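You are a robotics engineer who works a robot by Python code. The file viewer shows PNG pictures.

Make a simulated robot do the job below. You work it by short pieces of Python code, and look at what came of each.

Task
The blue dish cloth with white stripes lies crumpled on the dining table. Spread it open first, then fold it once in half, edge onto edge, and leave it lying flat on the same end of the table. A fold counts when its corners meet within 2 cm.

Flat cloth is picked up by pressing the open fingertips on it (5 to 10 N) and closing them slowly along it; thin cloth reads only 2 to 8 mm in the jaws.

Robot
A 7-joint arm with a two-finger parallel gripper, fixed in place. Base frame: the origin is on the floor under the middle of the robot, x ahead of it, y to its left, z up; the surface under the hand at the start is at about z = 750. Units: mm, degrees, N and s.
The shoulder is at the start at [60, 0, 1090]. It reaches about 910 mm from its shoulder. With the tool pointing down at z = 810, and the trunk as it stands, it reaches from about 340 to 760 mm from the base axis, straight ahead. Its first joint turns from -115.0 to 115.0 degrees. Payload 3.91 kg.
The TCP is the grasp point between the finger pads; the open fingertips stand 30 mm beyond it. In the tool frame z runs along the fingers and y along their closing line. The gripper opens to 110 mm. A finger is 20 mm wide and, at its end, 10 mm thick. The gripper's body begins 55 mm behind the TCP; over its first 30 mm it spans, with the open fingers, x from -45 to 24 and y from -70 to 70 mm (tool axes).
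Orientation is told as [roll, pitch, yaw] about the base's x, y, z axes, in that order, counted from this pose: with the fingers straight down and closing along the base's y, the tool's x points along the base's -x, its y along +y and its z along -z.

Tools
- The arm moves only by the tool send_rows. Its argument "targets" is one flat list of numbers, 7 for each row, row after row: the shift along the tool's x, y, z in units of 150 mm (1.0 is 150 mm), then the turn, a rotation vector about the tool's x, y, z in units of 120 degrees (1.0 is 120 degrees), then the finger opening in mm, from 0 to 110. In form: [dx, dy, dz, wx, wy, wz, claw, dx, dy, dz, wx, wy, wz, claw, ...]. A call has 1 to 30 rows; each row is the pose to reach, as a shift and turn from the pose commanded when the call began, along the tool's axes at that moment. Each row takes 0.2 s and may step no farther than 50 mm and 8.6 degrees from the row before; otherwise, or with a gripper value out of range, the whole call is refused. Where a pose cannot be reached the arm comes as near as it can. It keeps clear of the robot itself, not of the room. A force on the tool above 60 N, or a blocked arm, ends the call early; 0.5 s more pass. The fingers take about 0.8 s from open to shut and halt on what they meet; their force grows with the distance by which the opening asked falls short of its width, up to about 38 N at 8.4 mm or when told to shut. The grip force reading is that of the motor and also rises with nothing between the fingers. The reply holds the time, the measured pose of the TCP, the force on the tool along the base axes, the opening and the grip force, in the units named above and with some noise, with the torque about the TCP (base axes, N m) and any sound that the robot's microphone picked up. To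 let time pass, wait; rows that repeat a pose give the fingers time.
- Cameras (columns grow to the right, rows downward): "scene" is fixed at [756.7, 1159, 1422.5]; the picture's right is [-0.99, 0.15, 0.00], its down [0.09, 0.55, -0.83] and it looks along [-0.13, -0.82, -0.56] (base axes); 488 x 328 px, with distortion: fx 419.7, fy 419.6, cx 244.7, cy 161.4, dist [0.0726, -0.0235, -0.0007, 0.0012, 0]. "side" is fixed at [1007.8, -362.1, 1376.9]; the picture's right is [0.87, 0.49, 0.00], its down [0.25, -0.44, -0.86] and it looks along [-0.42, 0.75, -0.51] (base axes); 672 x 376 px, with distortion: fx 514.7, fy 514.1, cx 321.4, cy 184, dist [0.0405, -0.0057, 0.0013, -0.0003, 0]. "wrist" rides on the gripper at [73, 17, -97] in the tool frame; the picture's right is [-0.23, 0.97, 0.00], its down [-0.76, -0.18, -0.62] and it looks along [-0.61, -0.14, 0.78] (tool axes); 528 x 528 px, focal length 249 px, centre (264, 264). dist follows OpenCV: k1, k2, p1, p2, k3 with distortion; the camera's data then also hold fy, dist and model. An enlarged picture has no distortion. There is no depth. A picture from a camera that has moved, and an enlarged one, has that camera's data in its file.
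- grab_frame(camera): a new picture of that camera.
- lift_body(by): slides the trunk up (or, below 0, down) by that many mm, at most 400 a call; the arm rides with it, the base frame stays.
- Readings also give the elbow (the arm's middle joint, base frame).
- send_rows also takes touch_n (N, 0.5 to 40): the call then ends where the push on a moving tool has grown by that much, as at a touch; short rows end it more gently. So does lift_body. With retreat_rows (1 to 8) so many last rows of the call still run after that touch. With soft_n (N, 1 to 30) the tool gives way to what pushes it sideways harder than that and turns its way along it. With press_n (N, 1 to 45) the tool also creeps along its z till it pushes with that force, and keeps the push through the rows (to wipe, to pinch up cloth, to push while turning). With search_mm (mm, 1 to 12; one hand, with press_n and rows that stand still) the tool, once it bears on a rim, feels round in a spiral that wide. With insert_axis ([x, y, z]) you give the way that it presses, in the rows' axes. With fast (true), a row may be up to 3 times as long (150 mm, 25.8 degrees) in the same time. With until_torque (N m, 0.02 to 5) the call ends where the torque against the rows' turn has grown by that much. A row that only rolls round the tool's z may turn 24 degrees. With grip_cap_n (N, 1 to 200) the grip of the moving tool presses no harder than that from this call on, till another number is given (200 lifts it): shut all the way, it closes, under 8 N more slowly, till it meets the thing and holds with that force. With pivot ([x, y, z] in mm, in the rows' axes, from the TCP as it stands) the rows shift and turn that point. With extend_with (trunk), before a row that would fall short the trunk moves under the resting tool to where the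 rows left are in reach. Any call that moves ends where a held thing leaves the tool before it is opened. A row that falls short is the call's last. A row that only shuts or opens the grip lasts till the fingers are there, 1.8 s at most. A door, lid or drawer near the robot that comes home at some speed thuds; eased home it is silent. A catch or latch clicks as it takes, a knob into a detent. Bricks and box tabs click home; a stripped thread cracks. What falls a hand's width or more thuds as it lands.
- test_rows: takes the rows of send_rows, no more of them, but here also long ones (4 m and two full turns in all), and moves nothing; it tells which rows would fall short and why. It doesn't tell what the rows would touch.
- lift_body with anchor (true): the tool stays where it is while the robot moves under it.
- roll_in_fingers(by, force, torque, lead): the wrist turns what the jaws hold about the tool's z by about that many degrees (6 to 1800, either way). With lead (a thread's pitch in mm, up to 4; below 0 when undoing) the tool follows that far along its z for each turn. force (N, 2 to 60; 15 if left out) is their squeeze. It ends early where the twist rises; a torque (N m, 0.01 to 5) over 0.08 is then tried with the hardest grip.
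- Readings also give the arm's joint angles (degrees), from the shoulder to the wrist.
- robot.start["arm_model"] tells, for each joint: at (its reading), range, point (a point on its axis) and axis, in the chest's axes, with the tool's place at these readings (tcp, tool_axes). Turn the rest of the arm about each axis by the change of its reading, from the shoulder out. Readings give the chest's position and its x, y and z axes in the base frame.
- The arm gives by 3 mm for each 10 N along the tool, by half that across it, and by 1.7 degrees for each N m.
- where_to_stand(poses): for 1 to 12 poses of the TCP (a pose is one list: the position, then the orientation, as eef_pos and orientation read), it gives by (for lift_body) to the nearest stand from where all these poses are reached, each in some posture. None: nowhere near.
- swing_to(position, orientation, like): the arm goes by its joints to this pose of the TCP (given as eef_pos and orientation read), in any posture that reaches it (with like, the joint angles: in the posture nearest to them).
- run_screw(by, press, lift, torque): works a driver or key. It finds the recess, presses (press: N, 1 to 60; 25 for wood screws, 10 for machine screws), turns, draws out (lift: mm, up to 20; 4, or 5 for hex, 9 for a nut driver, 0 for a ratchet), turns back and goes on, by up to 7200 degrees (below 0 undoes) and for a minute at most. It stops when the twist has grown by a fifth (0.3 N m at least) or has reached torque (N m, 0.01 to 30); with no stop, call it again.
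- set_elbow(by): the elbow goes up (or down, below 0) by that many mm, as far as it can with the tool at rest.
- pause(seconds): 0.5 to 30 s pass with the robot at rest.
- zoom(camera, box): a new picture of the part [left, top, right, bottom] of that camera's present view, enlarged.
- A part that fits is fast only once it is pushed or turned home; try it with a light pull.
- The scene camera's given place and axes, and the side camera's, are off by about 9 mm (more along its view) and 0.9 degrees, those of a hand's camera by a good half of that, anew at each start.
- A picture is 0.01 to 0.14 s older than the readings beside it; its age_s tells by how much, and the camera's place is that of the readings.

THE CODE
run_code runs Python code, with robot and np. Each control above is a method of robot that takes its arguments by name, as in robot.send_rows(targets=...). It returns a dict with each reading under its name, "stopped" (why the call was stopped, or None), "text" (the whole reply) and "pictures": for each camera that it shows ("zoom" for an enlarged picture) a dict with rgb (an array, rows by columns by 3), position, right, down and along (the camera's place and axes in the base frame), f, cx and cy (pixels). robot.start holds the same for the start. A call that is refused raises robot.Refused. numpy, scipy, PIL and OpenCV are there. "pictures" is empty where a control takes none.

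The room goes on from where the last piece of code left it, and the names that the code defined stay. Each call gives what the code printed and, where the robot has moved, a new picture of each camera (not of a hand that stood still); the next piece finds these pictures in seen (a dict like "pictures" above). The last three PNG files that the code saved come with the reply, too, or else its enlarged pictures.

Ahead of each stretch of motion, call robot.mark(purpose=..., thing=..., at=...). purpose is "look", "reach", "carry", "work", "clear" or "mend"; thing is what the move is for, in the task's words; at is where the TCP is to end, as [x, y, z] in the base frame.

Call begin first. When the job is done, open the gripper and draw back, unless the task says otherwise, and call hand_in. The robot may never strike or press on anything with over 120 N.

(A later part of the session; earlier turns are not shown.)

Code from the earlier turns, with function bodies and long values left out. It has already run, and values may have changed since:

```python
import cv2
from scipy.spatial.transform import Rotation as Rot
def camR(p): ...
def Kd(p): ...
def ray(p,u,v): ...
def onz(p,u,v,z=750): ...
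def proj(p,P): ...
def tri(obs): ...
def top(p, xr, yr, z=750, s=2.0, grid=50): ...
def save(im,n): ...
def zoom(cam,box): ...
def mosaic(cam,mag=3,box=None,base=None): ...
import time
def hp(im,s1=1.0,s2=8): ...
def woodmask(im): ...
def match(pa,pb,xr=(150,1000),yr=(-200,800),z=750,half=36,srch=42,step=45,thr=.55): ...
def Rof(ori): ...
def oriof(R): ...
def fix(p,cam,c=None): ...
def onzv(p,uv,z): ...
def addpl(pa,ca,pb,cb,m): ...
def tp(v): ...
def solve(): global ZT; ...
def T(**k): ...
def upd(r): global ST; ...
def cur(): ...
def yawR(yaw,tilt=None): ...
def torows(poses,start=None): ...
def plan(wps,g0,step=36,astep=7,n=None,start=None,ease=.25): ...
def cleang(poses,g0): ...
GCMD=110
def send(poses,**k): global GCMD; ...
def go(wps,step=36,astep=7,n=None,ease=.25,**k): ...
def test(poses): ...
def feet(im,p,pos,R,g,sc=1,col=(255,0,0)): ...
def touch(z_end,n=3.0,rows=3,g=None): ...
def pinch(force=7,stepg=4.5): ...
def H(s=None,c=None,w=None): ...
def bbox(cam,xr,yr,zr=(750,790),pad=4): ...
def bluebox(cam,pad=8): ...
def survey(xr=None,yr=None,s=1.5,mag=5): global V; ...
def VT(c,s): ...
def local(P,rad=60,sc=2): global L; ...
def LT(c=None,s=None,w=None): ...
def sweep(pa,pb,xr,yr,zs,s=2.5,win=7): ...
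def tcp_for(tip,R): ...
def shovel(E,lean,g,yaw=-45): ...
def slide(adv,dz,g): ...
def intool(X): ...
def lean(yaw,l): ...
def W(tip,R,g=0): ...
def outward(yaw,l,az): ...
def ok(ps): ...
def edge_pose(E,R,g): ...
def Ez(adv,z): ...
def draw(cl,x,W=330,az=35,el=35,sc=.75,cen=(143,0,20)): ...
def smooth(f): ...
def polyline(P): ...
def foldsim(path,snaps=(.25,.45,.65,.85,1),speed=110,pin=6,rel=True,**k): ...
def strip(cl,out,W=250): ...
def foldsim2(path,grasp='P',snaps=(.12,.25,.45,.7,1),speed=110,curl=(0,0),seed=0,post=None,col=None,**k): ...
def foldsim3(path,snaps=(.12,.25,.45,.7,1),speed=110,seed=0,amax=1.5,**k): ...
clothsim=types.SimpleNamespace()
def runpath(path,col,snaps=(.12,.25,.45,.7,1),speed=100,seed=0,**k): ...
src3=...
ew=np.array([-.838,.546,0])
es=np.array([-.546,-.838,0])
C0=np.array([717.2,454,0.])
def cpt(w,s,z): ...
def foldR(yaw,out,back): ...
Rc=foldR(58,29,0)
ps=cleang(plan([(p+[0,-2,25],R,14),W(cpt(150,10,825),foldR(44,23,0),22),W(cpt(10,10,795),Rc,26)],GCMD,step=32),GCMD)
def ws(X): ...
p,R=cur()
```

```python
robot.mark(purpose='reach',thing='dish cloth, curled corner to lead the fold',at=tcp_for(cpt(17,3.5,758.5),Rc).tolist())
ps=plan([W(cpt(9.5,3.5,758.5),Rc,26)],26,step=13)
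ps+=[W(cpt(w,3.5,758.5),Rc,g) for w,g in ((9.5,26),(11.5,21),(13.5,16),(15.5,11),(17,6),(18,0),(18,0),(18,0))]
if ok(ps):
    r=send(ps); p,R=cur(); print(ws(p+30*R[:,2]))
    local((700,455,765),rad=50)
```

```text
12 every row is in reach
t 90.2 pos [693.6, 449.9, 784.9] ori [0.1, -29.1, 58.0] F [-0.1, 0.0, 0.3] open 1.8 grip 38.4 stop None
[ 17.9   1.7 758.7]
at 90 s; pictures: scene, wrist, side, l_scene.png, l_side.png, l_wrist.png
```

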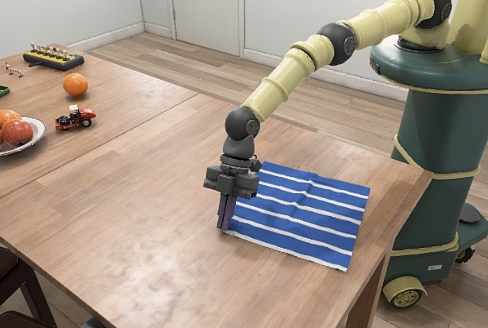

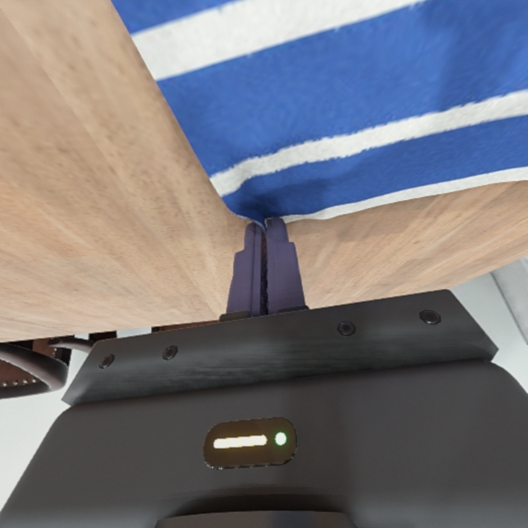

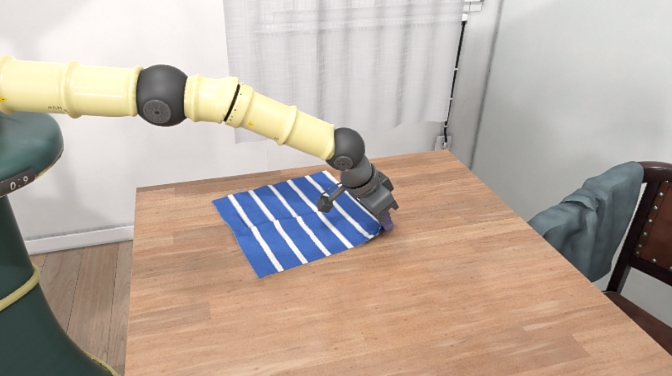

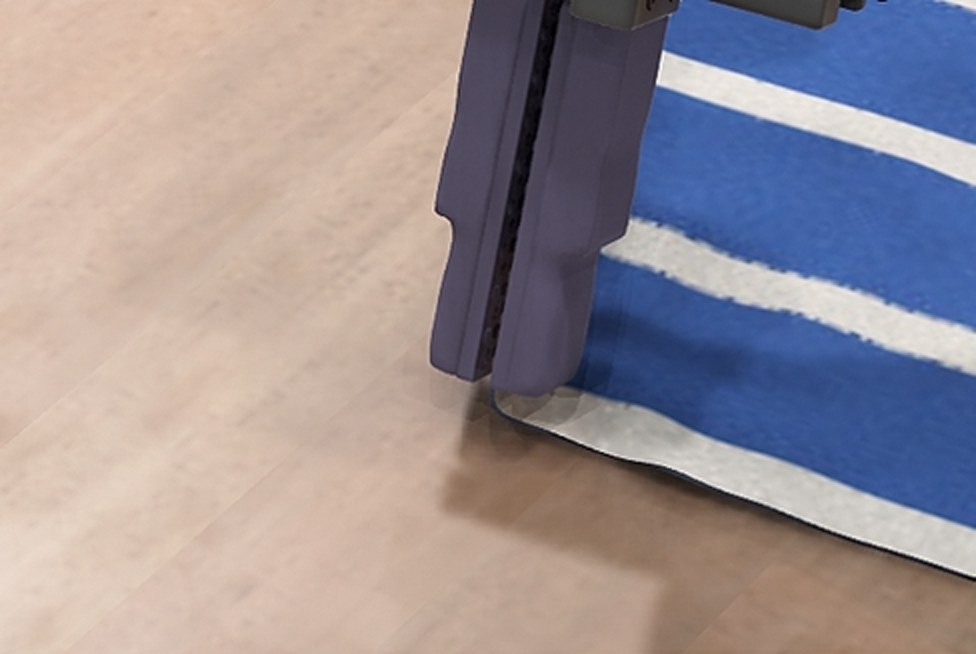

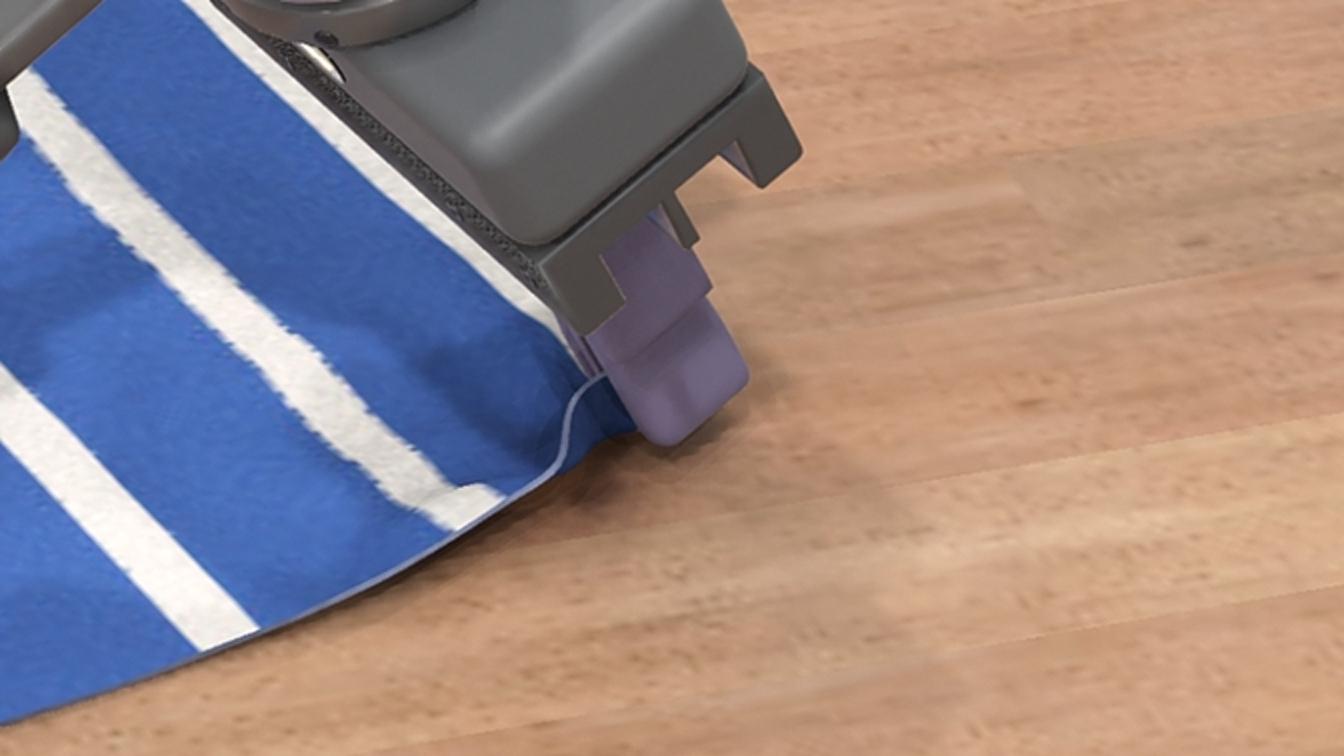

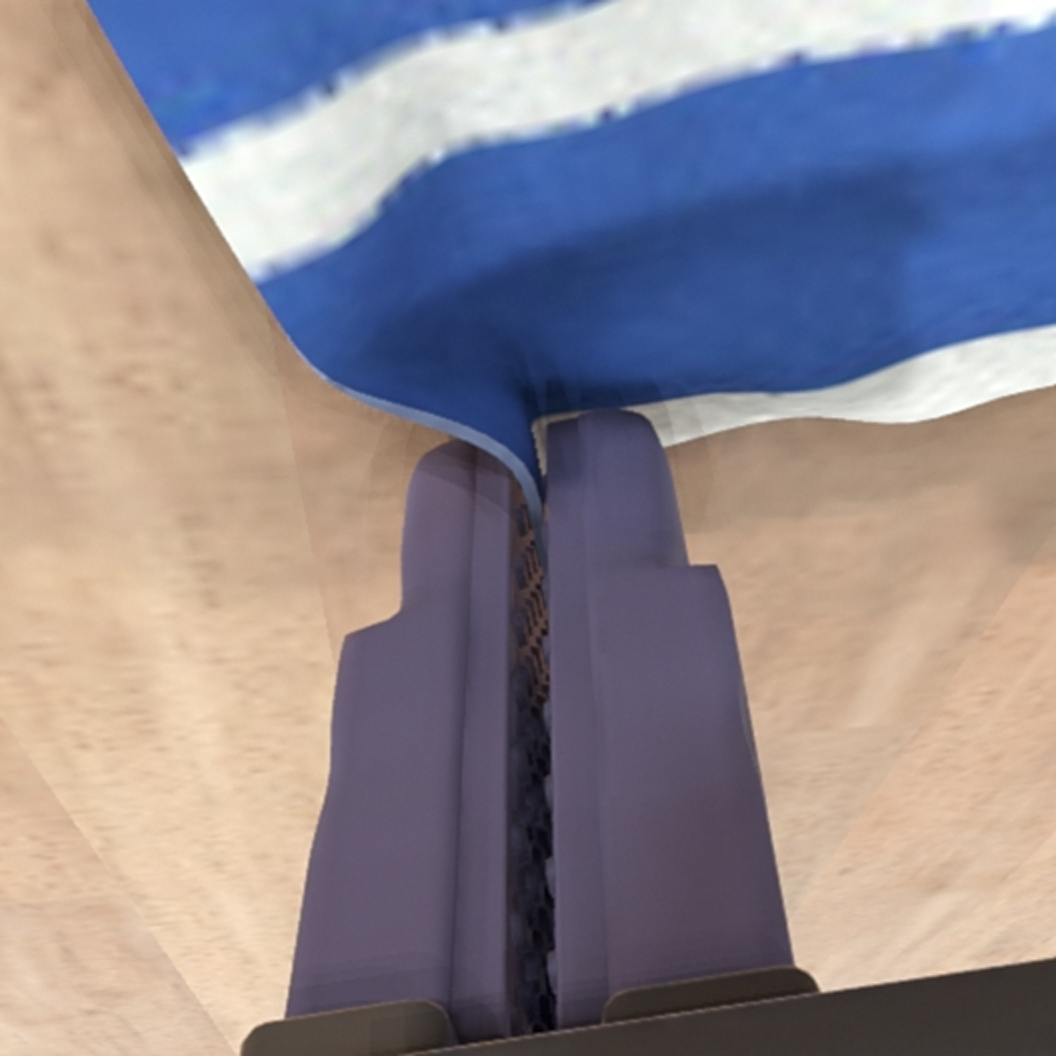

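```python
CT=np.array([-7.7,0,19.6])
def FR(back,out=29,yaw=58): return yawR(yaw)@Rot.from_euler('x',back,degrees=True).as_matrix()@Rot.from_euler('y',-out,degrees=True).as_matrix()
def CW(w,s,z,back,g=0,**k):
    R=FR(back,**k); return (cpt(w,s,z)-R@CT,R,g)
def lows(ps):
    pts={'finger':[(x,y,30) for x in(-10,10) for y in(-11,11)],'body':[(x,y,z) for x in(-45,24) for y in(-62,62) for z in(-55,-85)],'cam':[(73+a,17+b,-97+c) for a in(-22,22) for b in(-22,22) for c in(-30,12)]}
    return {k:[round(min((p+R@np.array(q))[2] for q in v)) for p,R,g in ps] for k,v in pts.items()}
p,R=cur(); print(ws(p+R@CT))
ps=plan([CW(30,0,774,20),CW(52,0,777,38),CW(95,-.5,778,45)],0,step=16,astep=7,ease=.2)
print(lows(ps))
if ok(ps) and ok(ps+[CW(200,0,778,45),CW(295,0,778,45)]):
    robot.mark(purpose='work',thing='dish cloth: fold it in half',at=CW(295,0,776,45)[0].tolist())
    r=send(ps); p,R=cur(); print(ws(p+R@CT))
    survey((280,760),(170,650),s=1.5)
```

```text
[ 17.9   0.1 771.5]
{'finger': [754, 753, 753, 754, 754, 755, 756, 757, 757, 758, 758], 'body': [820, 815, 808, 801, 793, 786, 778, 775, 772, 770, 769], 'cam': [812, 809, 805, 801, 796, 791, 786, 783, 782, 780, 780]}
11 every row is in reach
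13 every row is in reach
t 93.0 pos [620.5, 495.4, 787.7] ori [-49.0, -20.4, 79.6] F [-0.2, 0.6, -0.2] open 1.8 grip 37.8 stop None
[ 94.5   1.6 778.3]
at 93 s; pictures: scene, wrist, side, v_scene.png, v_side.png, v_top.png
```

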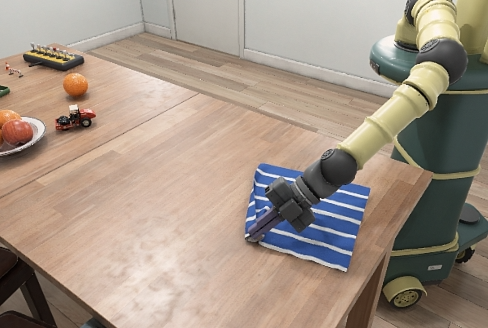

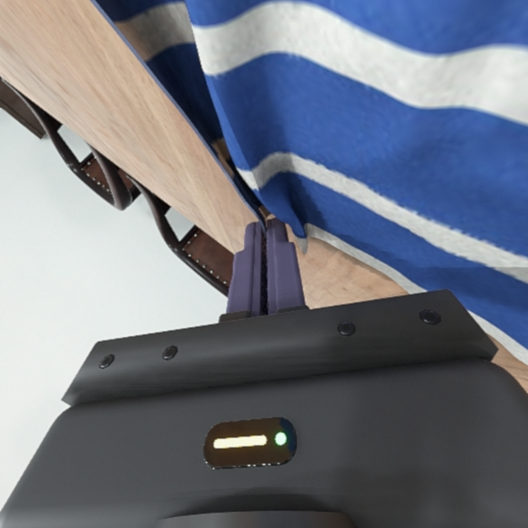

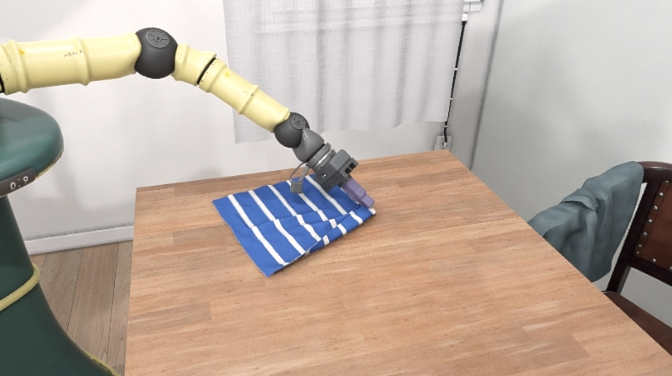

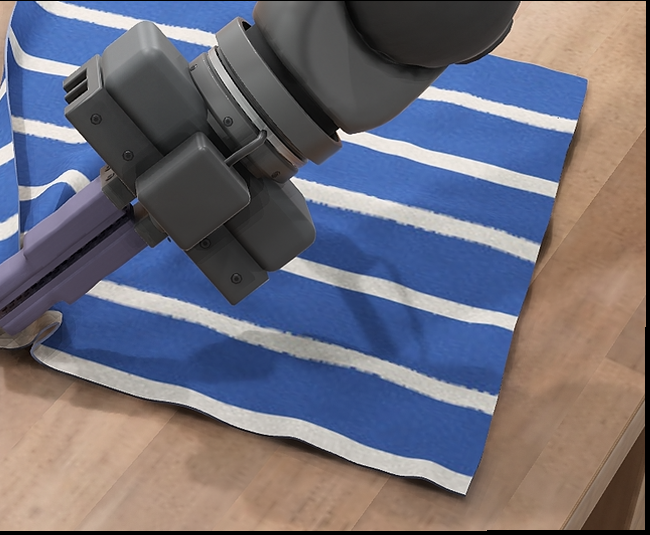

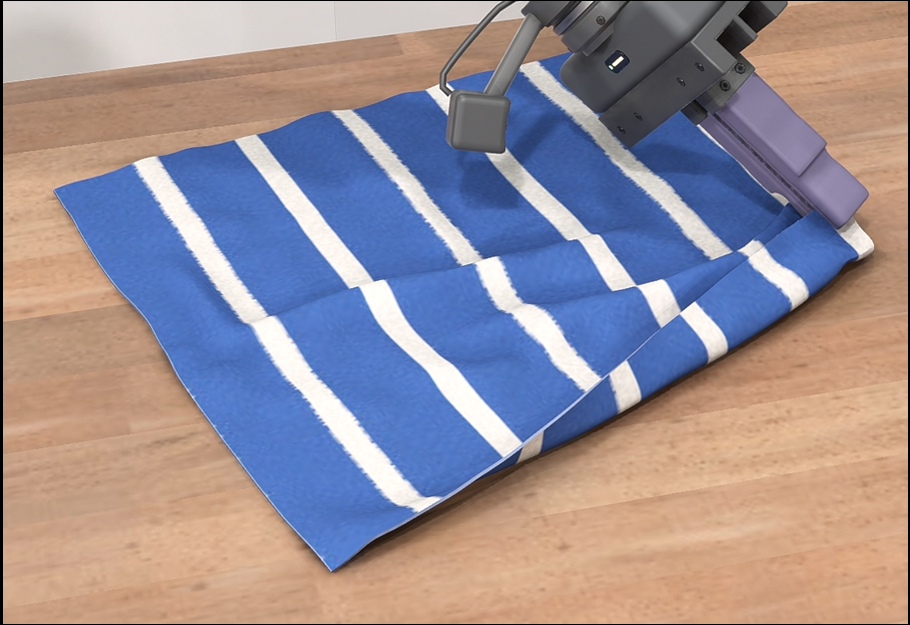

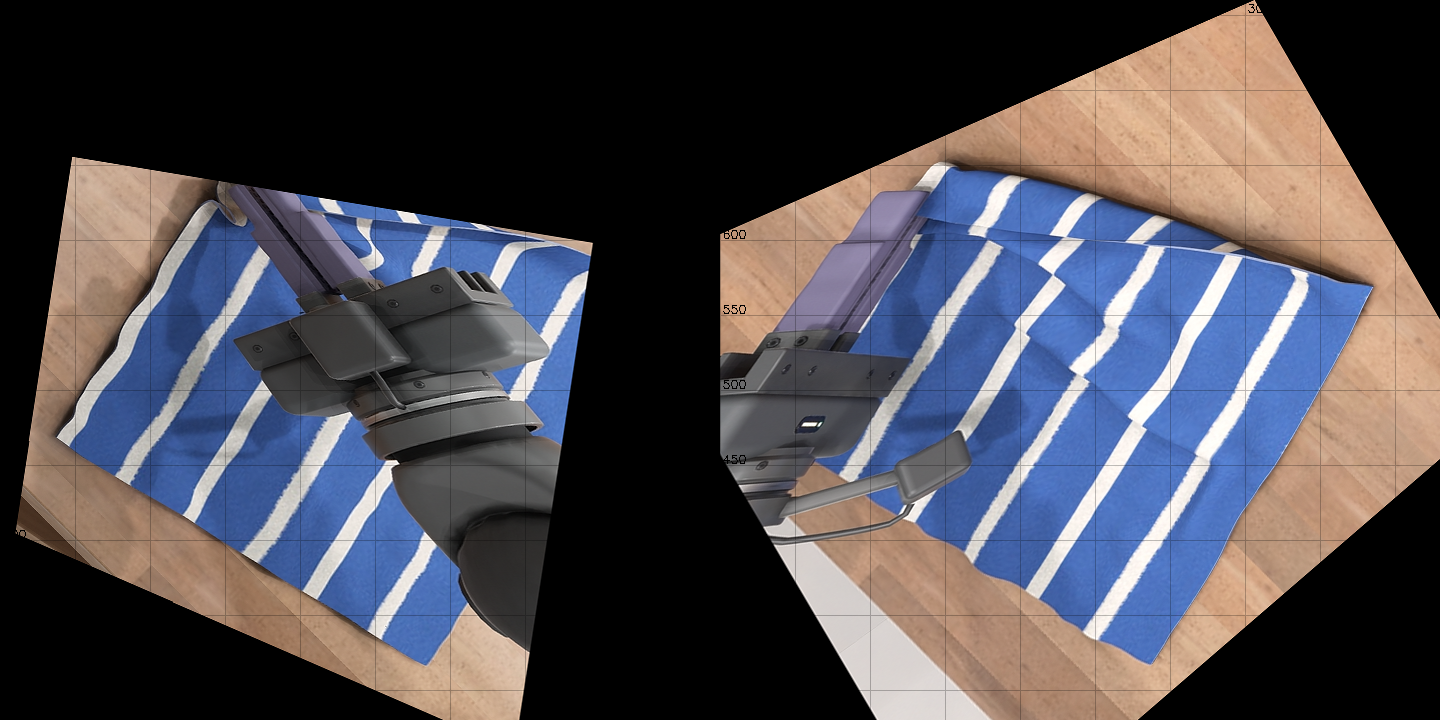

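```python
V['scene']=fix(mosaic('scene',6,box=[235,150,320,255]),'scene'); V['side']=fix(mosaic('side',6,box=[250,185,385,285]),'side')
for k in V: save(cv2.resize(V[k]['rgb'],None,fx=1.5,fy=1.5,interpolation=cv2.INTER_CUBIC),f'v_{k}.png')
```

```text
at 93 s; pictures: v_scene.png, v_side.png
```

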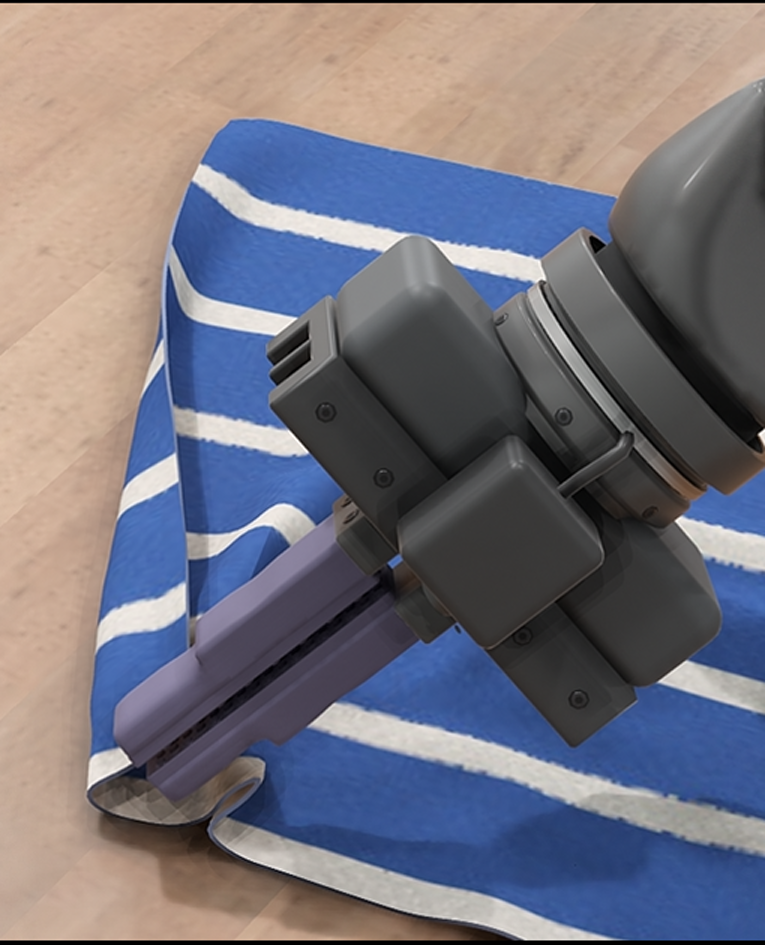

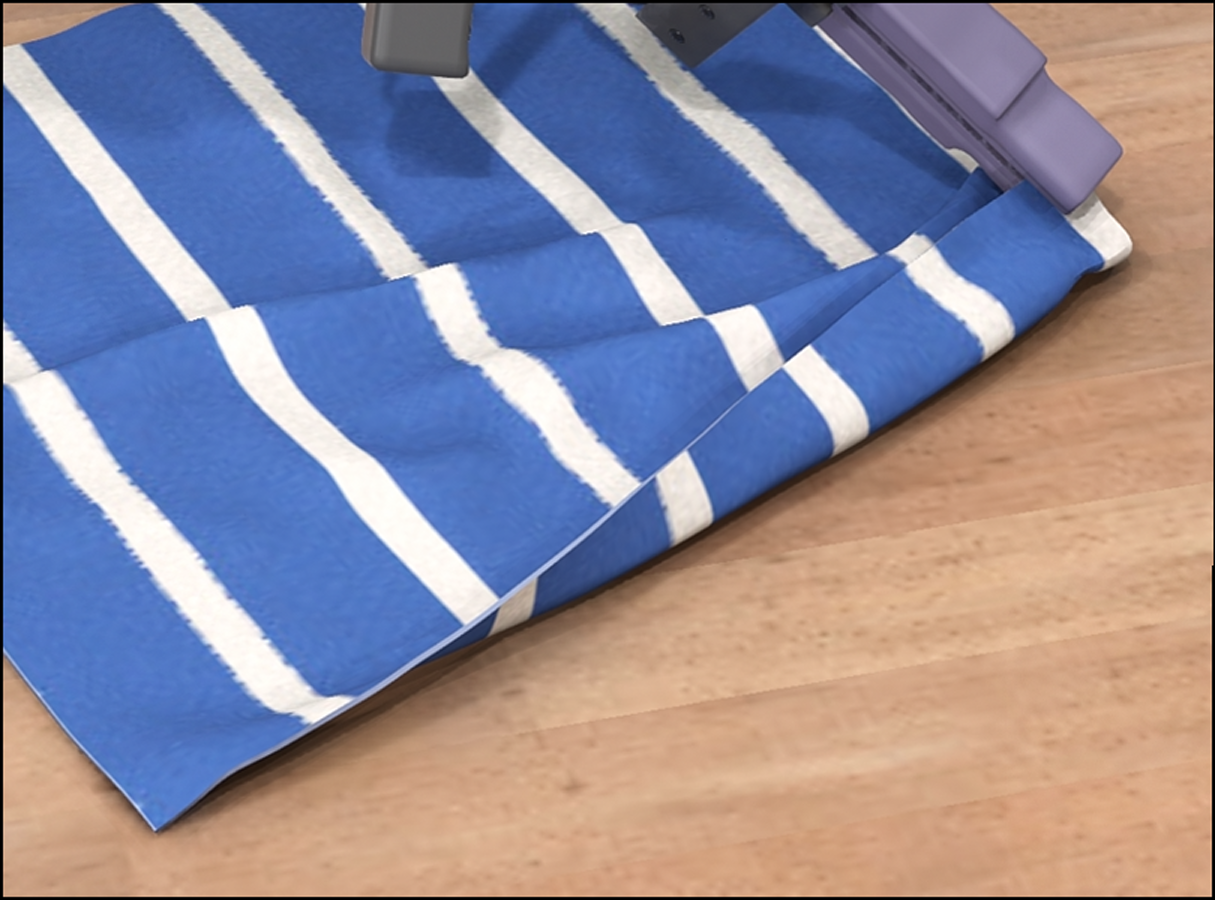

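```python
def VT15(c,s): return tri([(V['scene'],(c[0]-.25)/1.5,(c[1]-.25)/1.5),(V['side'],(s[0]-.25)/1.5,(s[1]-.25)/1.5)])
for n,c_,s_ in [('A',(232,120),(157,830)),('s1',(192,182),(358,697)),('s2',(169,262),(538,574)),('s3',(165,360),(688,450)),('s4',(176,475),(812,345)),('s5',(186,600),(935,248)),('ruck s4',(285,505),(752,305)),('crease',(88,800),(1132,250))]:
    o=VT15(c_,s_); print(n,ws(o[0]),o[1])
def look(cl,x,W=330): return draw(cl,x,W=W,az=-92,el=35,sc=.95,cen=(120,0,0))
t0=time.time(); rows=[]; 
for alt,flip in ((True,False),(False,False),(False,True)):
    ims=[]
    for Lb,yld,mu in ((8,1.8,.4),(12,.4,.4),(16,.2,.4),(16,.2,.8),(22,.15,.5)):
        cl,out,err,zm=runpath([(0,0,0),(5,0,13),(18,0,21),(52,0,26),(95,0,27)],'c',snaps=(1,),speed=60,Lb=Lb,alt=alt,flip=flip,n=21,yld=yld,mu=mu,muc=.25,dt=.001 if Lb<20 else .0006)
        im=look(cl,out[0],300); cv2.putText(im,f'{Lb} {yld} {mu} {alt} {flip}',(3,14),0,.45,(0,0,0),1); ims.append(im)
    rows.append(np.hstack(ims))
print(time.time()-t0); save(np.vstack(rows),'a.png')
```

```text
A [ -4.3 280.8 751.5] [0.4, 0.4]
s1 [  3.1 232.8 762.3] [0.2, 0.2]
s2 [ 15.6 185.8 769.2] [0.6, 0.6]
s3 [ 34.5 140.1 773.8] [0.5, 0.5]
s4 [ 56.3  97.1 774.3] [0.5, 0.5]
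s5 [ 77.4  53.3 774.8] [1.0, 1.0]
ruck s4 [ 83.7  99.6 770.4] [2.8, 2.8]
crease [ 77.   -2.6 757.2] [0.1, 0.1]
76.51653814315796
at 93 s; pictures: a.png
```

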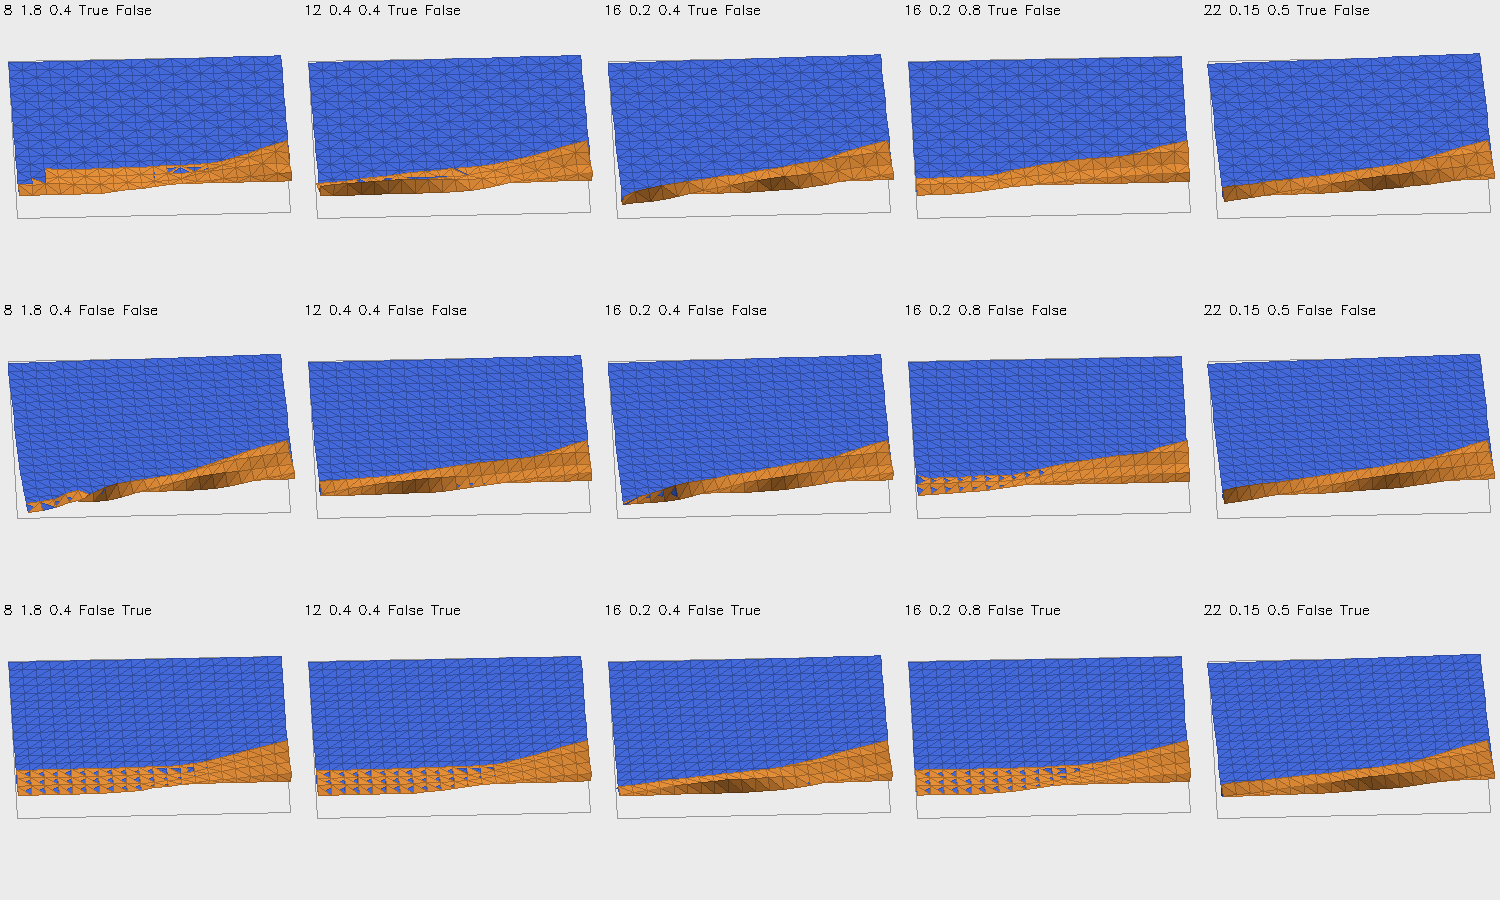

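```python
src4=src3.replace("alt=False,flip=False,dt=.001):","alt=False,flip=False,dt=.001,shear=1.):\n        s.shear=shear").replace("dd*=((1-r/ll)/(wi+wj))[:,None]","dd*=((1-r/ll)/(wi+wj)*np.where(r>1.2*s.h,s.shear,1))[:,None]")
ns={}; exec(src4,ns); clothsim.Cloth=ns['Cloth']
from scipy.ndimage import gaussian_filter
def wrinkle(cl,seed=0,amp=1.5,ruck=True):
    n=cl.n; h=cl.h; rng=np.random.default_rng(seed)
    Z=gaussian_filter(rng.normal(size=(n,n)),11/h); Z*=amp/Z.std(); X=cl.x0[:,0].reshape(n,n); Y=cl.x0[:,1].reshape(n,n)
    if ruck: Z+=8*np.exp(-((X-143.5)/14)**2)*smooth((Y+80)/60)+2*np.sin(X/7.5)*np.exp(-(Y+143.5)/25)
    x=cl.x0.copy(); x[:,2]=Z.ravel(); H=cl.H; a,b,c,d=[x[H[:,i]] for i in range(4)]
    e=b-a; n1=np.cross(e,c-a); n2=np.cross(d-a,e); cl.th0=np.arctan2((np.cross(n2,n1)*e).sum(1)/np.linalg.norm(e,axis=1),(n1*n2).sum(1))
    cl.th=cl.th0.copy(); cl.x[:,2]=(Z.ravel()-Z.min())*.8
    for i in range(300): cl.step(damp=20)
def drive(cl,i0,path,speed=80,snaps=(1,),rest=0):
    f,Lp=polyline([cl.x[i0]]+[np.array(q,float) for q in path]); N=int(Lp/speed/cl.dt); tt=np.linspace(0,1,N); tt=.5*tt+.5*smooth(tt); P=f(tt); out=[]; si=0
    for i in range(N):
        cl.step(([i0],P[i][None]))
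        if si<len(snaps) and tt[i]>=snaps[si]-1e-9: out.append(cl.x.copy()); si+=1
    for i in range(rest): cl.step()
    return out
Y0=-143.5
t0=time.time(); rows=[]
for shear,alt in ((1,False),(.03,False),(.003,False),(.03,True)):
    ims=[]
    for Lb,yld,mu in ((8,1.8,.6),(12,1.8,.6),(12,.5,.6),(18,.3,.6),(18,.3,1.)):
        cl=clothsim.Cloth(Lb=Lb,alt=alt,n=21,yld=yld,mu=mu,muc=.3,shear=shear); wrinkle(cl)
        out=drive(cl,0,[(5,Y0,13),(18,Y0,21),(52,Y0,26),(95,Y0,27)],speed=60)
        im=look(cl,out[0],300)[:240]; cv2.putText(im,f'{Lb} {yld} {mu} sh{shear} {alt} A{(cl.x[20]-cl.x0[20]).round().tolist()}',(3,14),0,.38,(0,0,0),1); ims.append(im)
    rows.append(np.hstack(ims))
print(time.time()-t0); save(np.vstack(rows),'a.png')
```

```text
90.54984521865845
at 93 s; pictures: a.png
```

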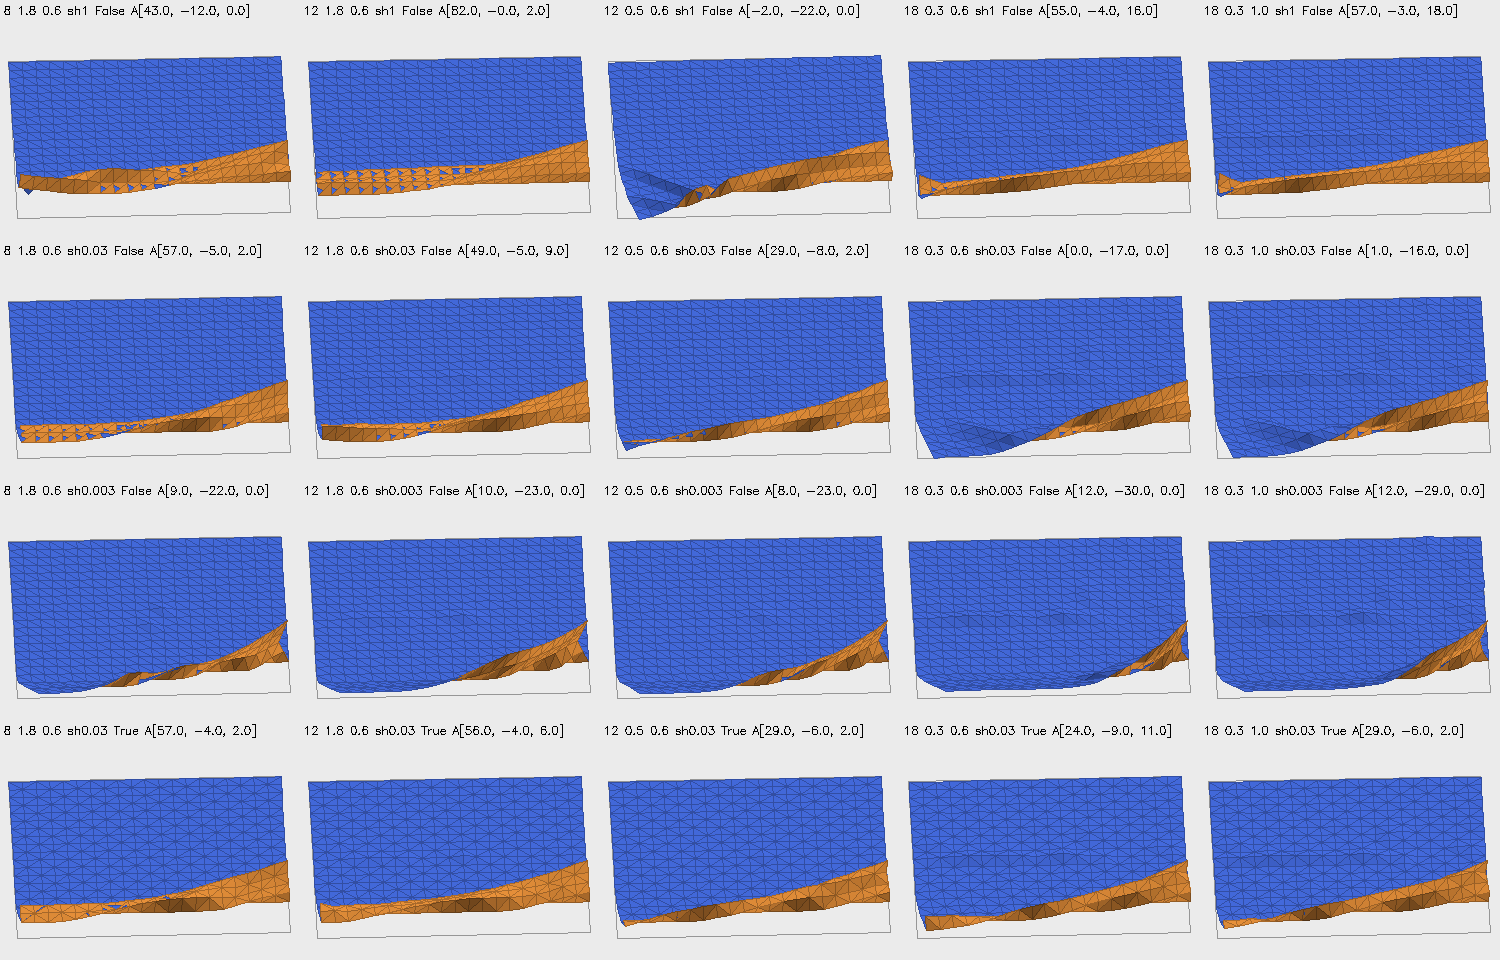

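```python
FAM=[dict(Lb=8,yld=1.8,shear=1,alt=False),dict(Lb=12,yld=.5,shear=1,alt=False),dict(Lb=12,yld=1.8,shear=.03,alt=False),dict(Lb=18,yld=.3,shear=.03,alt=False),dict(Lb=12,yld=.5,shear=.03,alt=True),dict(Lb=10,yld=1.,shear=.008,alt=False)]
def errs(cl):
    n=cl.n; x=cl.x; return (round(np.linalg.norm(x[0]-x[n*(n-1)])),round(np.linalg.norm(x[n-1]-x[-1])),round(x[:,2].max()))
def topv(cl): return draw(cl,cl.x,W=250,sc=.7,az=0,el=89.9)
t0=time.time(); rows=[]
for nm,i0,y,hh in (('corner35',0,Y0,35),('mid25',10,0,25),('mid35',10,0,35),('mid50',10,0,50)):
    ims=[]; res=[]
    for k in FAM:
        cl=clothsim.Cloth(n=21,mu=.6,muc=.3,**k); wrinkle(cl)
        drive(cl,i0,[(5,y,13),(20,y,min(hh,25)),(55,y,min(hh,38)),(110,y,hh),(180,y,hh),(250,y,min(hh,32)),(289,y,15)],speed=90,rest=400)
        res.append(errs(cl)); ims.append(topv(cl))
    print(nm,res,round(time.time()-t0)); rows.append(np.hstack(ims))
save(np.vstack(rows),'a.png')
```

```text
corner35 [(34, 282, 31), (46, 247, 25), (20, 32, 14), (32, 152, 17), (26, 60, 14), (47, 203, 20)] 72
mid25 [(2, 43, 16), (2, 72, 19), (2, 2, 6), (4, 87, 15), (2, 2, 4), (29, 38, 11)] 154
mid35 [(2, 76, 25), (2, 4, 8), (2, 2, 5), (5, 4, 8), (2, 2, 5), (28, 96, 16)] 240
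mid50 [(2, 130, 21), (2, 85, 15), (2, 2, 5), (5, 5, 9), (5, 2, 8), (29, 86, 19)] 325
at 93 s; pictures: a.png
```

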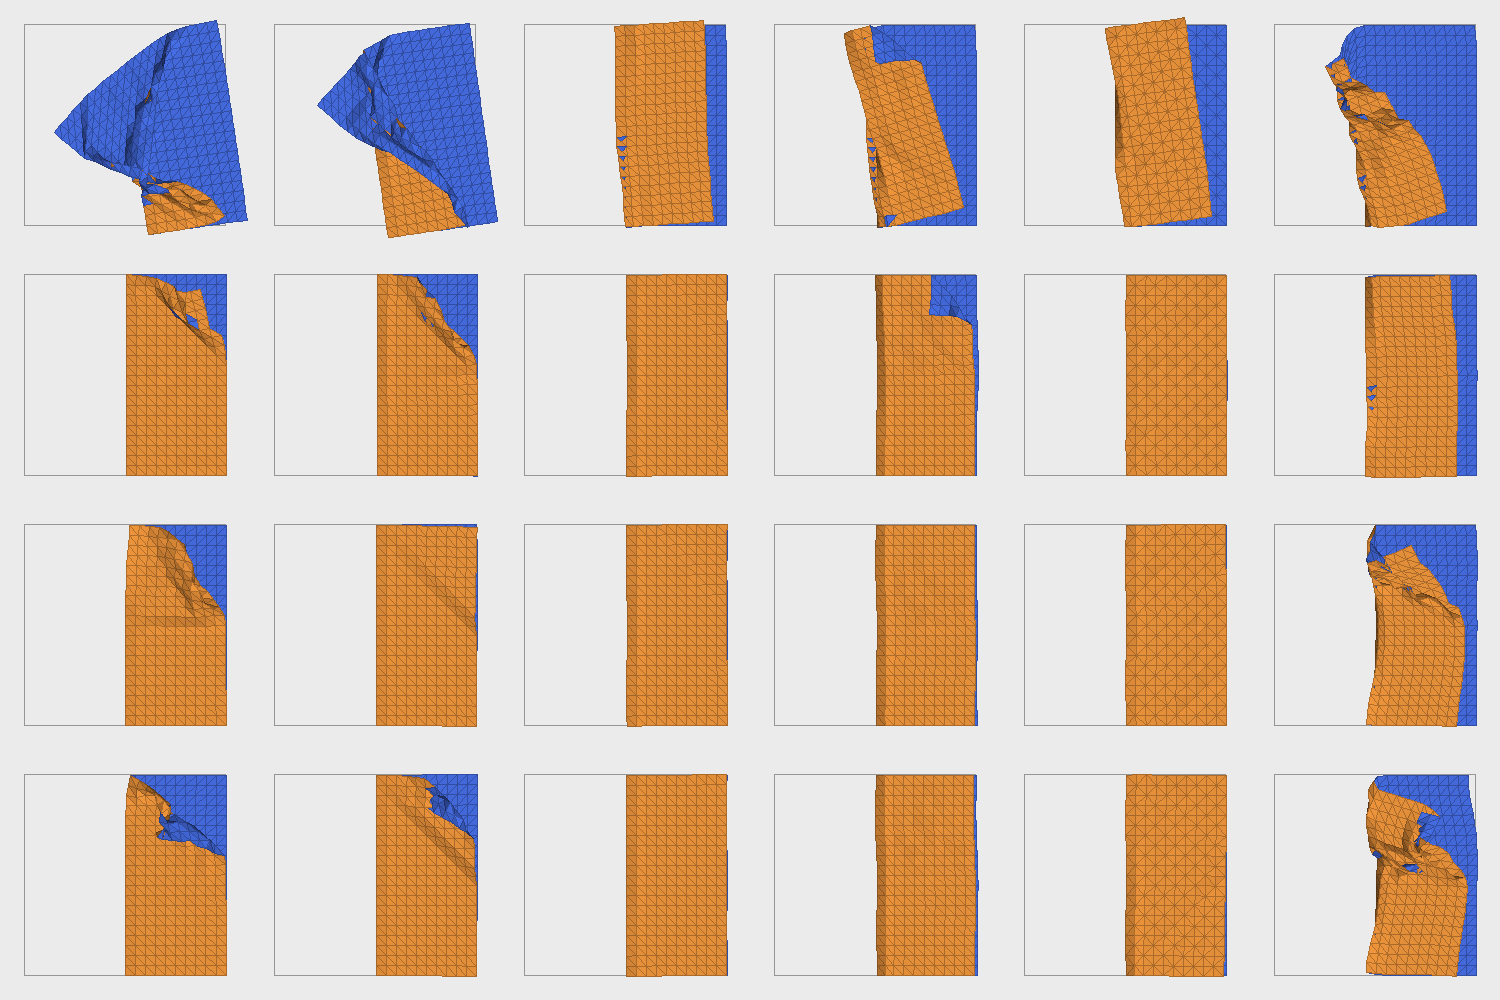

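```python
import copy
t0=time.time(); rows=[]
for tgt in ((65,12),(90,16)):
    ims=[]; ims2=[]; res=[]
    for k in FAM:
        cl=clothsim.Cloth(n=21,mu=.6,muc=.3,**k); wrinkle(cl)
        drive(cl,0,[(5,Y0,16),(20,Y0+3,28),(tgt[0]-15,Y0+tgt[1]-3,32),(tgt[0],Y0+tgt[1],22)],speed=60,rest=600)
        e=cl.x[:21]; print(tgt,k,'edge z',e[::2,2].round().astype(int).tolist(),'x',e[::2,0].round().astype(int).tolist())
        ims.append(look(cl,cl.x,250)[:200])
        x0=cl.x[10].copy()
        drive(cl,10,[(x0[0]+12,0,max(x0[2]+6,24)),(max(x0[0]+40,70),0,35),(130,0,35),(190,0,35),(250,0,32),(289,0,15)],speed=90,rest=400)
        res.append(errs(cl)); ims2.append(topv(cl))
    print(tgt,res,round(time.time()-t0)); rows+=[np.hstack(ims),np.hstack(ims2)]
save(np.vstack(rows),'a.png')
```

```text
(65, 12) {'Lb': 8, 'yld': 1.8, 'shear': 1, 'alt': False} edge z [0, 0, 0, 0, 0, 0, 0, 0, 0, 0, 0] x [0, 0, 0, 0, 0, 0, 0, 0, 0, 0, 0]
(65, 12) {'Lb': 12, 'yld': 0.5, 'shear': 1, 'alt': False} edge z [0, 0, 0, 0, 0, 0, 0, 0, 0, 0, 0] x [0, 0, 0, 0, 0, 0, 0, 0, 0, 0, 0]
(65, 12) {'Lb': 12, 'yld': 1.8, 'shear': 0.03, 'alt': False} edge z [0, 0, 0, 0, 0, 0, 0, 0, 0, 0, 0] x [0, 0, 0, 0, 0, 0, 0, 0, 0, 0, 0]
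(65, 12) {'Lb': 18, 'yld': 0.3, 'shear': 0.03, 'alt': False} edge z [16, 14, 13, 10, 4, 0, 0, 0, 0, 0, 0] x [15, 16, 10, 4, 1, 1, 1, 1, 1, 1, 1]
(65, 12) {'Lb': 12, 'yld': 0.5, 'shear': 0.03, 'alt': True} edge z [2, 0, 0, 0, 0, 0, 0, 0, 0, 0, 0] x [29, 0, 0, 0, 0, 0, 0, 0, 0, 0, 0]
(65, 12) {'Lb': 10, 'yld': 1.0, 'shear': 0.008, 'alt': False} edge z [0, 0, 0, 0, 0, 0, 0, 0, 0, 0, 0] x [0, 0, 0, 0, 0, 0, 0, 0, 0, 0, 0]
(65, 12) [(2, 86, 28), (2, 93, 16), (2, 2, 5), (48, 29, 17), (12, 2, 14), (29, 77, 15)] 81
(90, 16) {'Lb': 8, 'yld': 1.8, 'shear': 1, 'alt': False} edge z [2, 2, 2, 2, 2, 2, 2, 2, 2, 2, 2] x [28, 28, 28, 29, 29, 29, 29, 29, 29, 29, 28]
(90, 16) {'Lb': 12, 'yld': 0.5, 'shear': 1, 'alt': False} edge z [2, 2, 6, 10, 13, 14, 12, 8, 3, 0, 0] x [28, 28, 27, 24, 19, 13, 7, 3, 1, 0, 0]
(90, 16) {'Lb': 12, 'yld': 1.8, 'shear': 0.03, 'alt': False} edge z [0, 0, 0, 0, 0, 0, 0, 0, 0, 0, 0] x [0, 0, 0, 0, 0, 0, 0, 0, 0, 0, 0]
(90, 16) {'Lb': 18, 'yld': 0.3, 'shear': 0.03, 'alt': False} edge z [2, 2, 5, 10, 13, 15, 12, 5, 0, 0, 0] x [60, 54, 47, 39, 31, 19, 7, 2, 1, 1, 0]
(90, 16) {'Lb': 12, 'yld': 0.5, 'shear': 0.03, 'alt': True} edge z [2, 2, 4, 11, 15, 12, 6, 0, 0, 0, 0] x [68, 57, 43, 34, 21, 7, 1, 0, 0, 0, 0]
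(90, 16) {'Lb': 10, 'yld': 1.0, 'shear': 0.008, 'alt': False} edge z [14, 11, 1, 0, 0, 0, 0, 0, 0, 0, 0] x [14, 5, 0, 0, 0, 0, 0, 0, 0, 0, 0]
(90, 16) [(2, 47, 16), (2, 5, 9), (2, 2, 5), (5, 4, 8), (2, 3, 6), (28, 84, 18)] 177
at 93 s; pictures: a.png
```

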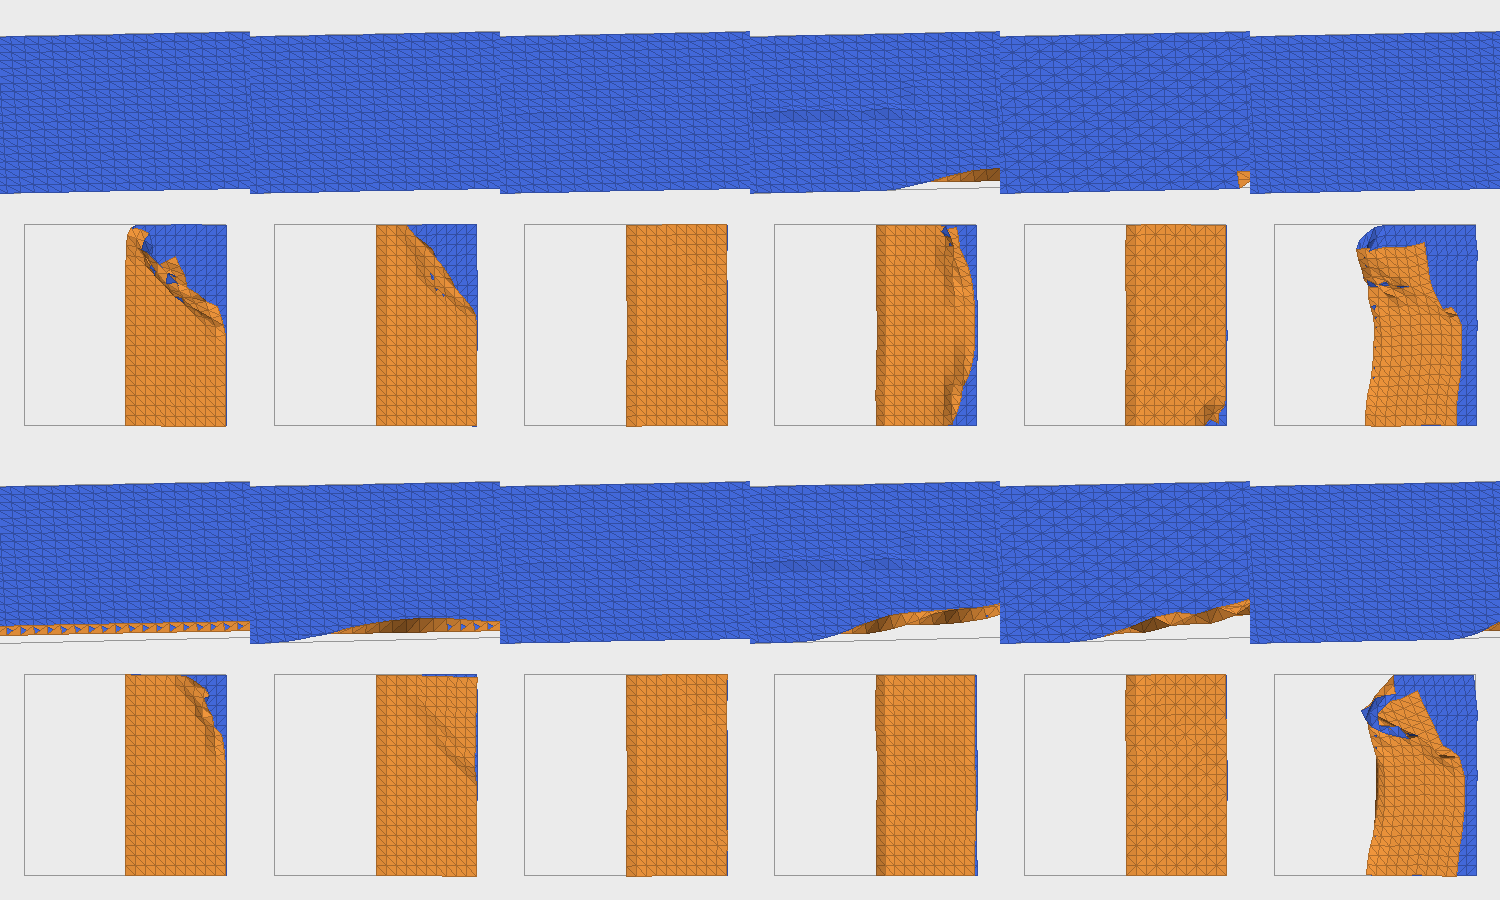

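```python
ps=plan([CW(84,1,797,38),CW(50,0,800,22),CW(15,-2,788,5),CW(-10,-4,777,-5,out=32)],0,step=16,astep=7,ease=.2)
print(lows(ps))
if ok(ps):
    robot.mark(purpose='mend',thing='dish cloth: pull the ruck flat again',at=ps[-1][0].tolist())
    r=send(ps); p,R=cur(); print(ws(p+R@CT))
    survey((280,760),(170,650),s=1.5)
```

```text
{'finger': [761, 770, 777, 779, 779, 778, 774, 769, 764, 760, 758], 'body': [774, 787, 802, 813, 821, 828, 831, 832, 830, 821, 818], 'cam': [783, 796, 809, 817, 823, 827, 827, 826, 820, 813, 811]}
11 would fall short: row 10, 11 (row 10: the arm is stretched; short by 7.0 mm and 2.0 degrees; the last pose is in reach with the trunk moved by -100.0 mm; with extend_with the robot looks for a place from which the rows are in reach)
at 93 s; pictures: scene, wrist, side
```

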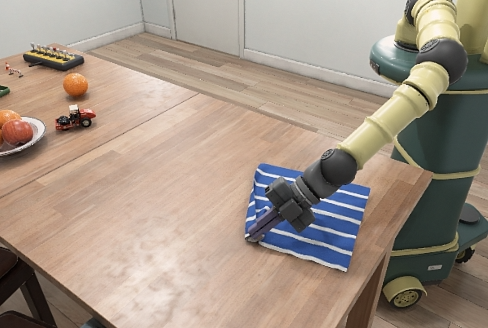

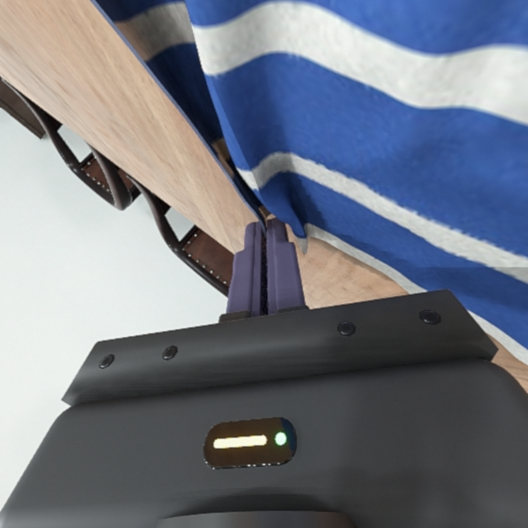

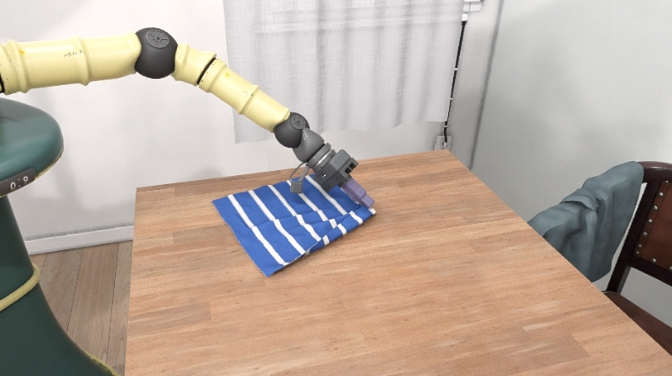

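```python
ps=plan([CW(84,1,797,38),CW(52,0,800,24),CW(22,-2,789,11,out=31),CW(-1,-4,777,4,out=32)],0,step=16,astep=7,ease=.2)
print(lows(ps))
if ok(ps):
    robot.mark(purpose='mend',thing='dish cloth: pull the ruck flat again',at=ps[-1][0].tolist())
    r=send(ps); p,R=cur(); print(ws(p+R@CT))
    survey((280,760),(170,650),s=1.5)
```

```text
{'finger': [761, 771, 777, 779, 779, 776, 770, 765, 760, 758], 'body': [774, 789, 804, 813, 821, 824, 824, 822, 820, 819], 'cam': [784, 797, 810, 817, 822, 822, 818, 814, 810, 808]}
10 every row is in reach
t 95.9 pos [710.1, 444.3, 790.0] ori [-4.6, -31.8, 60.2] F [0.2, 0.5, -0.2] open 1.8 grip 37.3 stop None
[  0.   -4.9 777.5]
at 96 s; pictures: scene, wrist, side, v_scene.png, v_side.png, v_top.png
```

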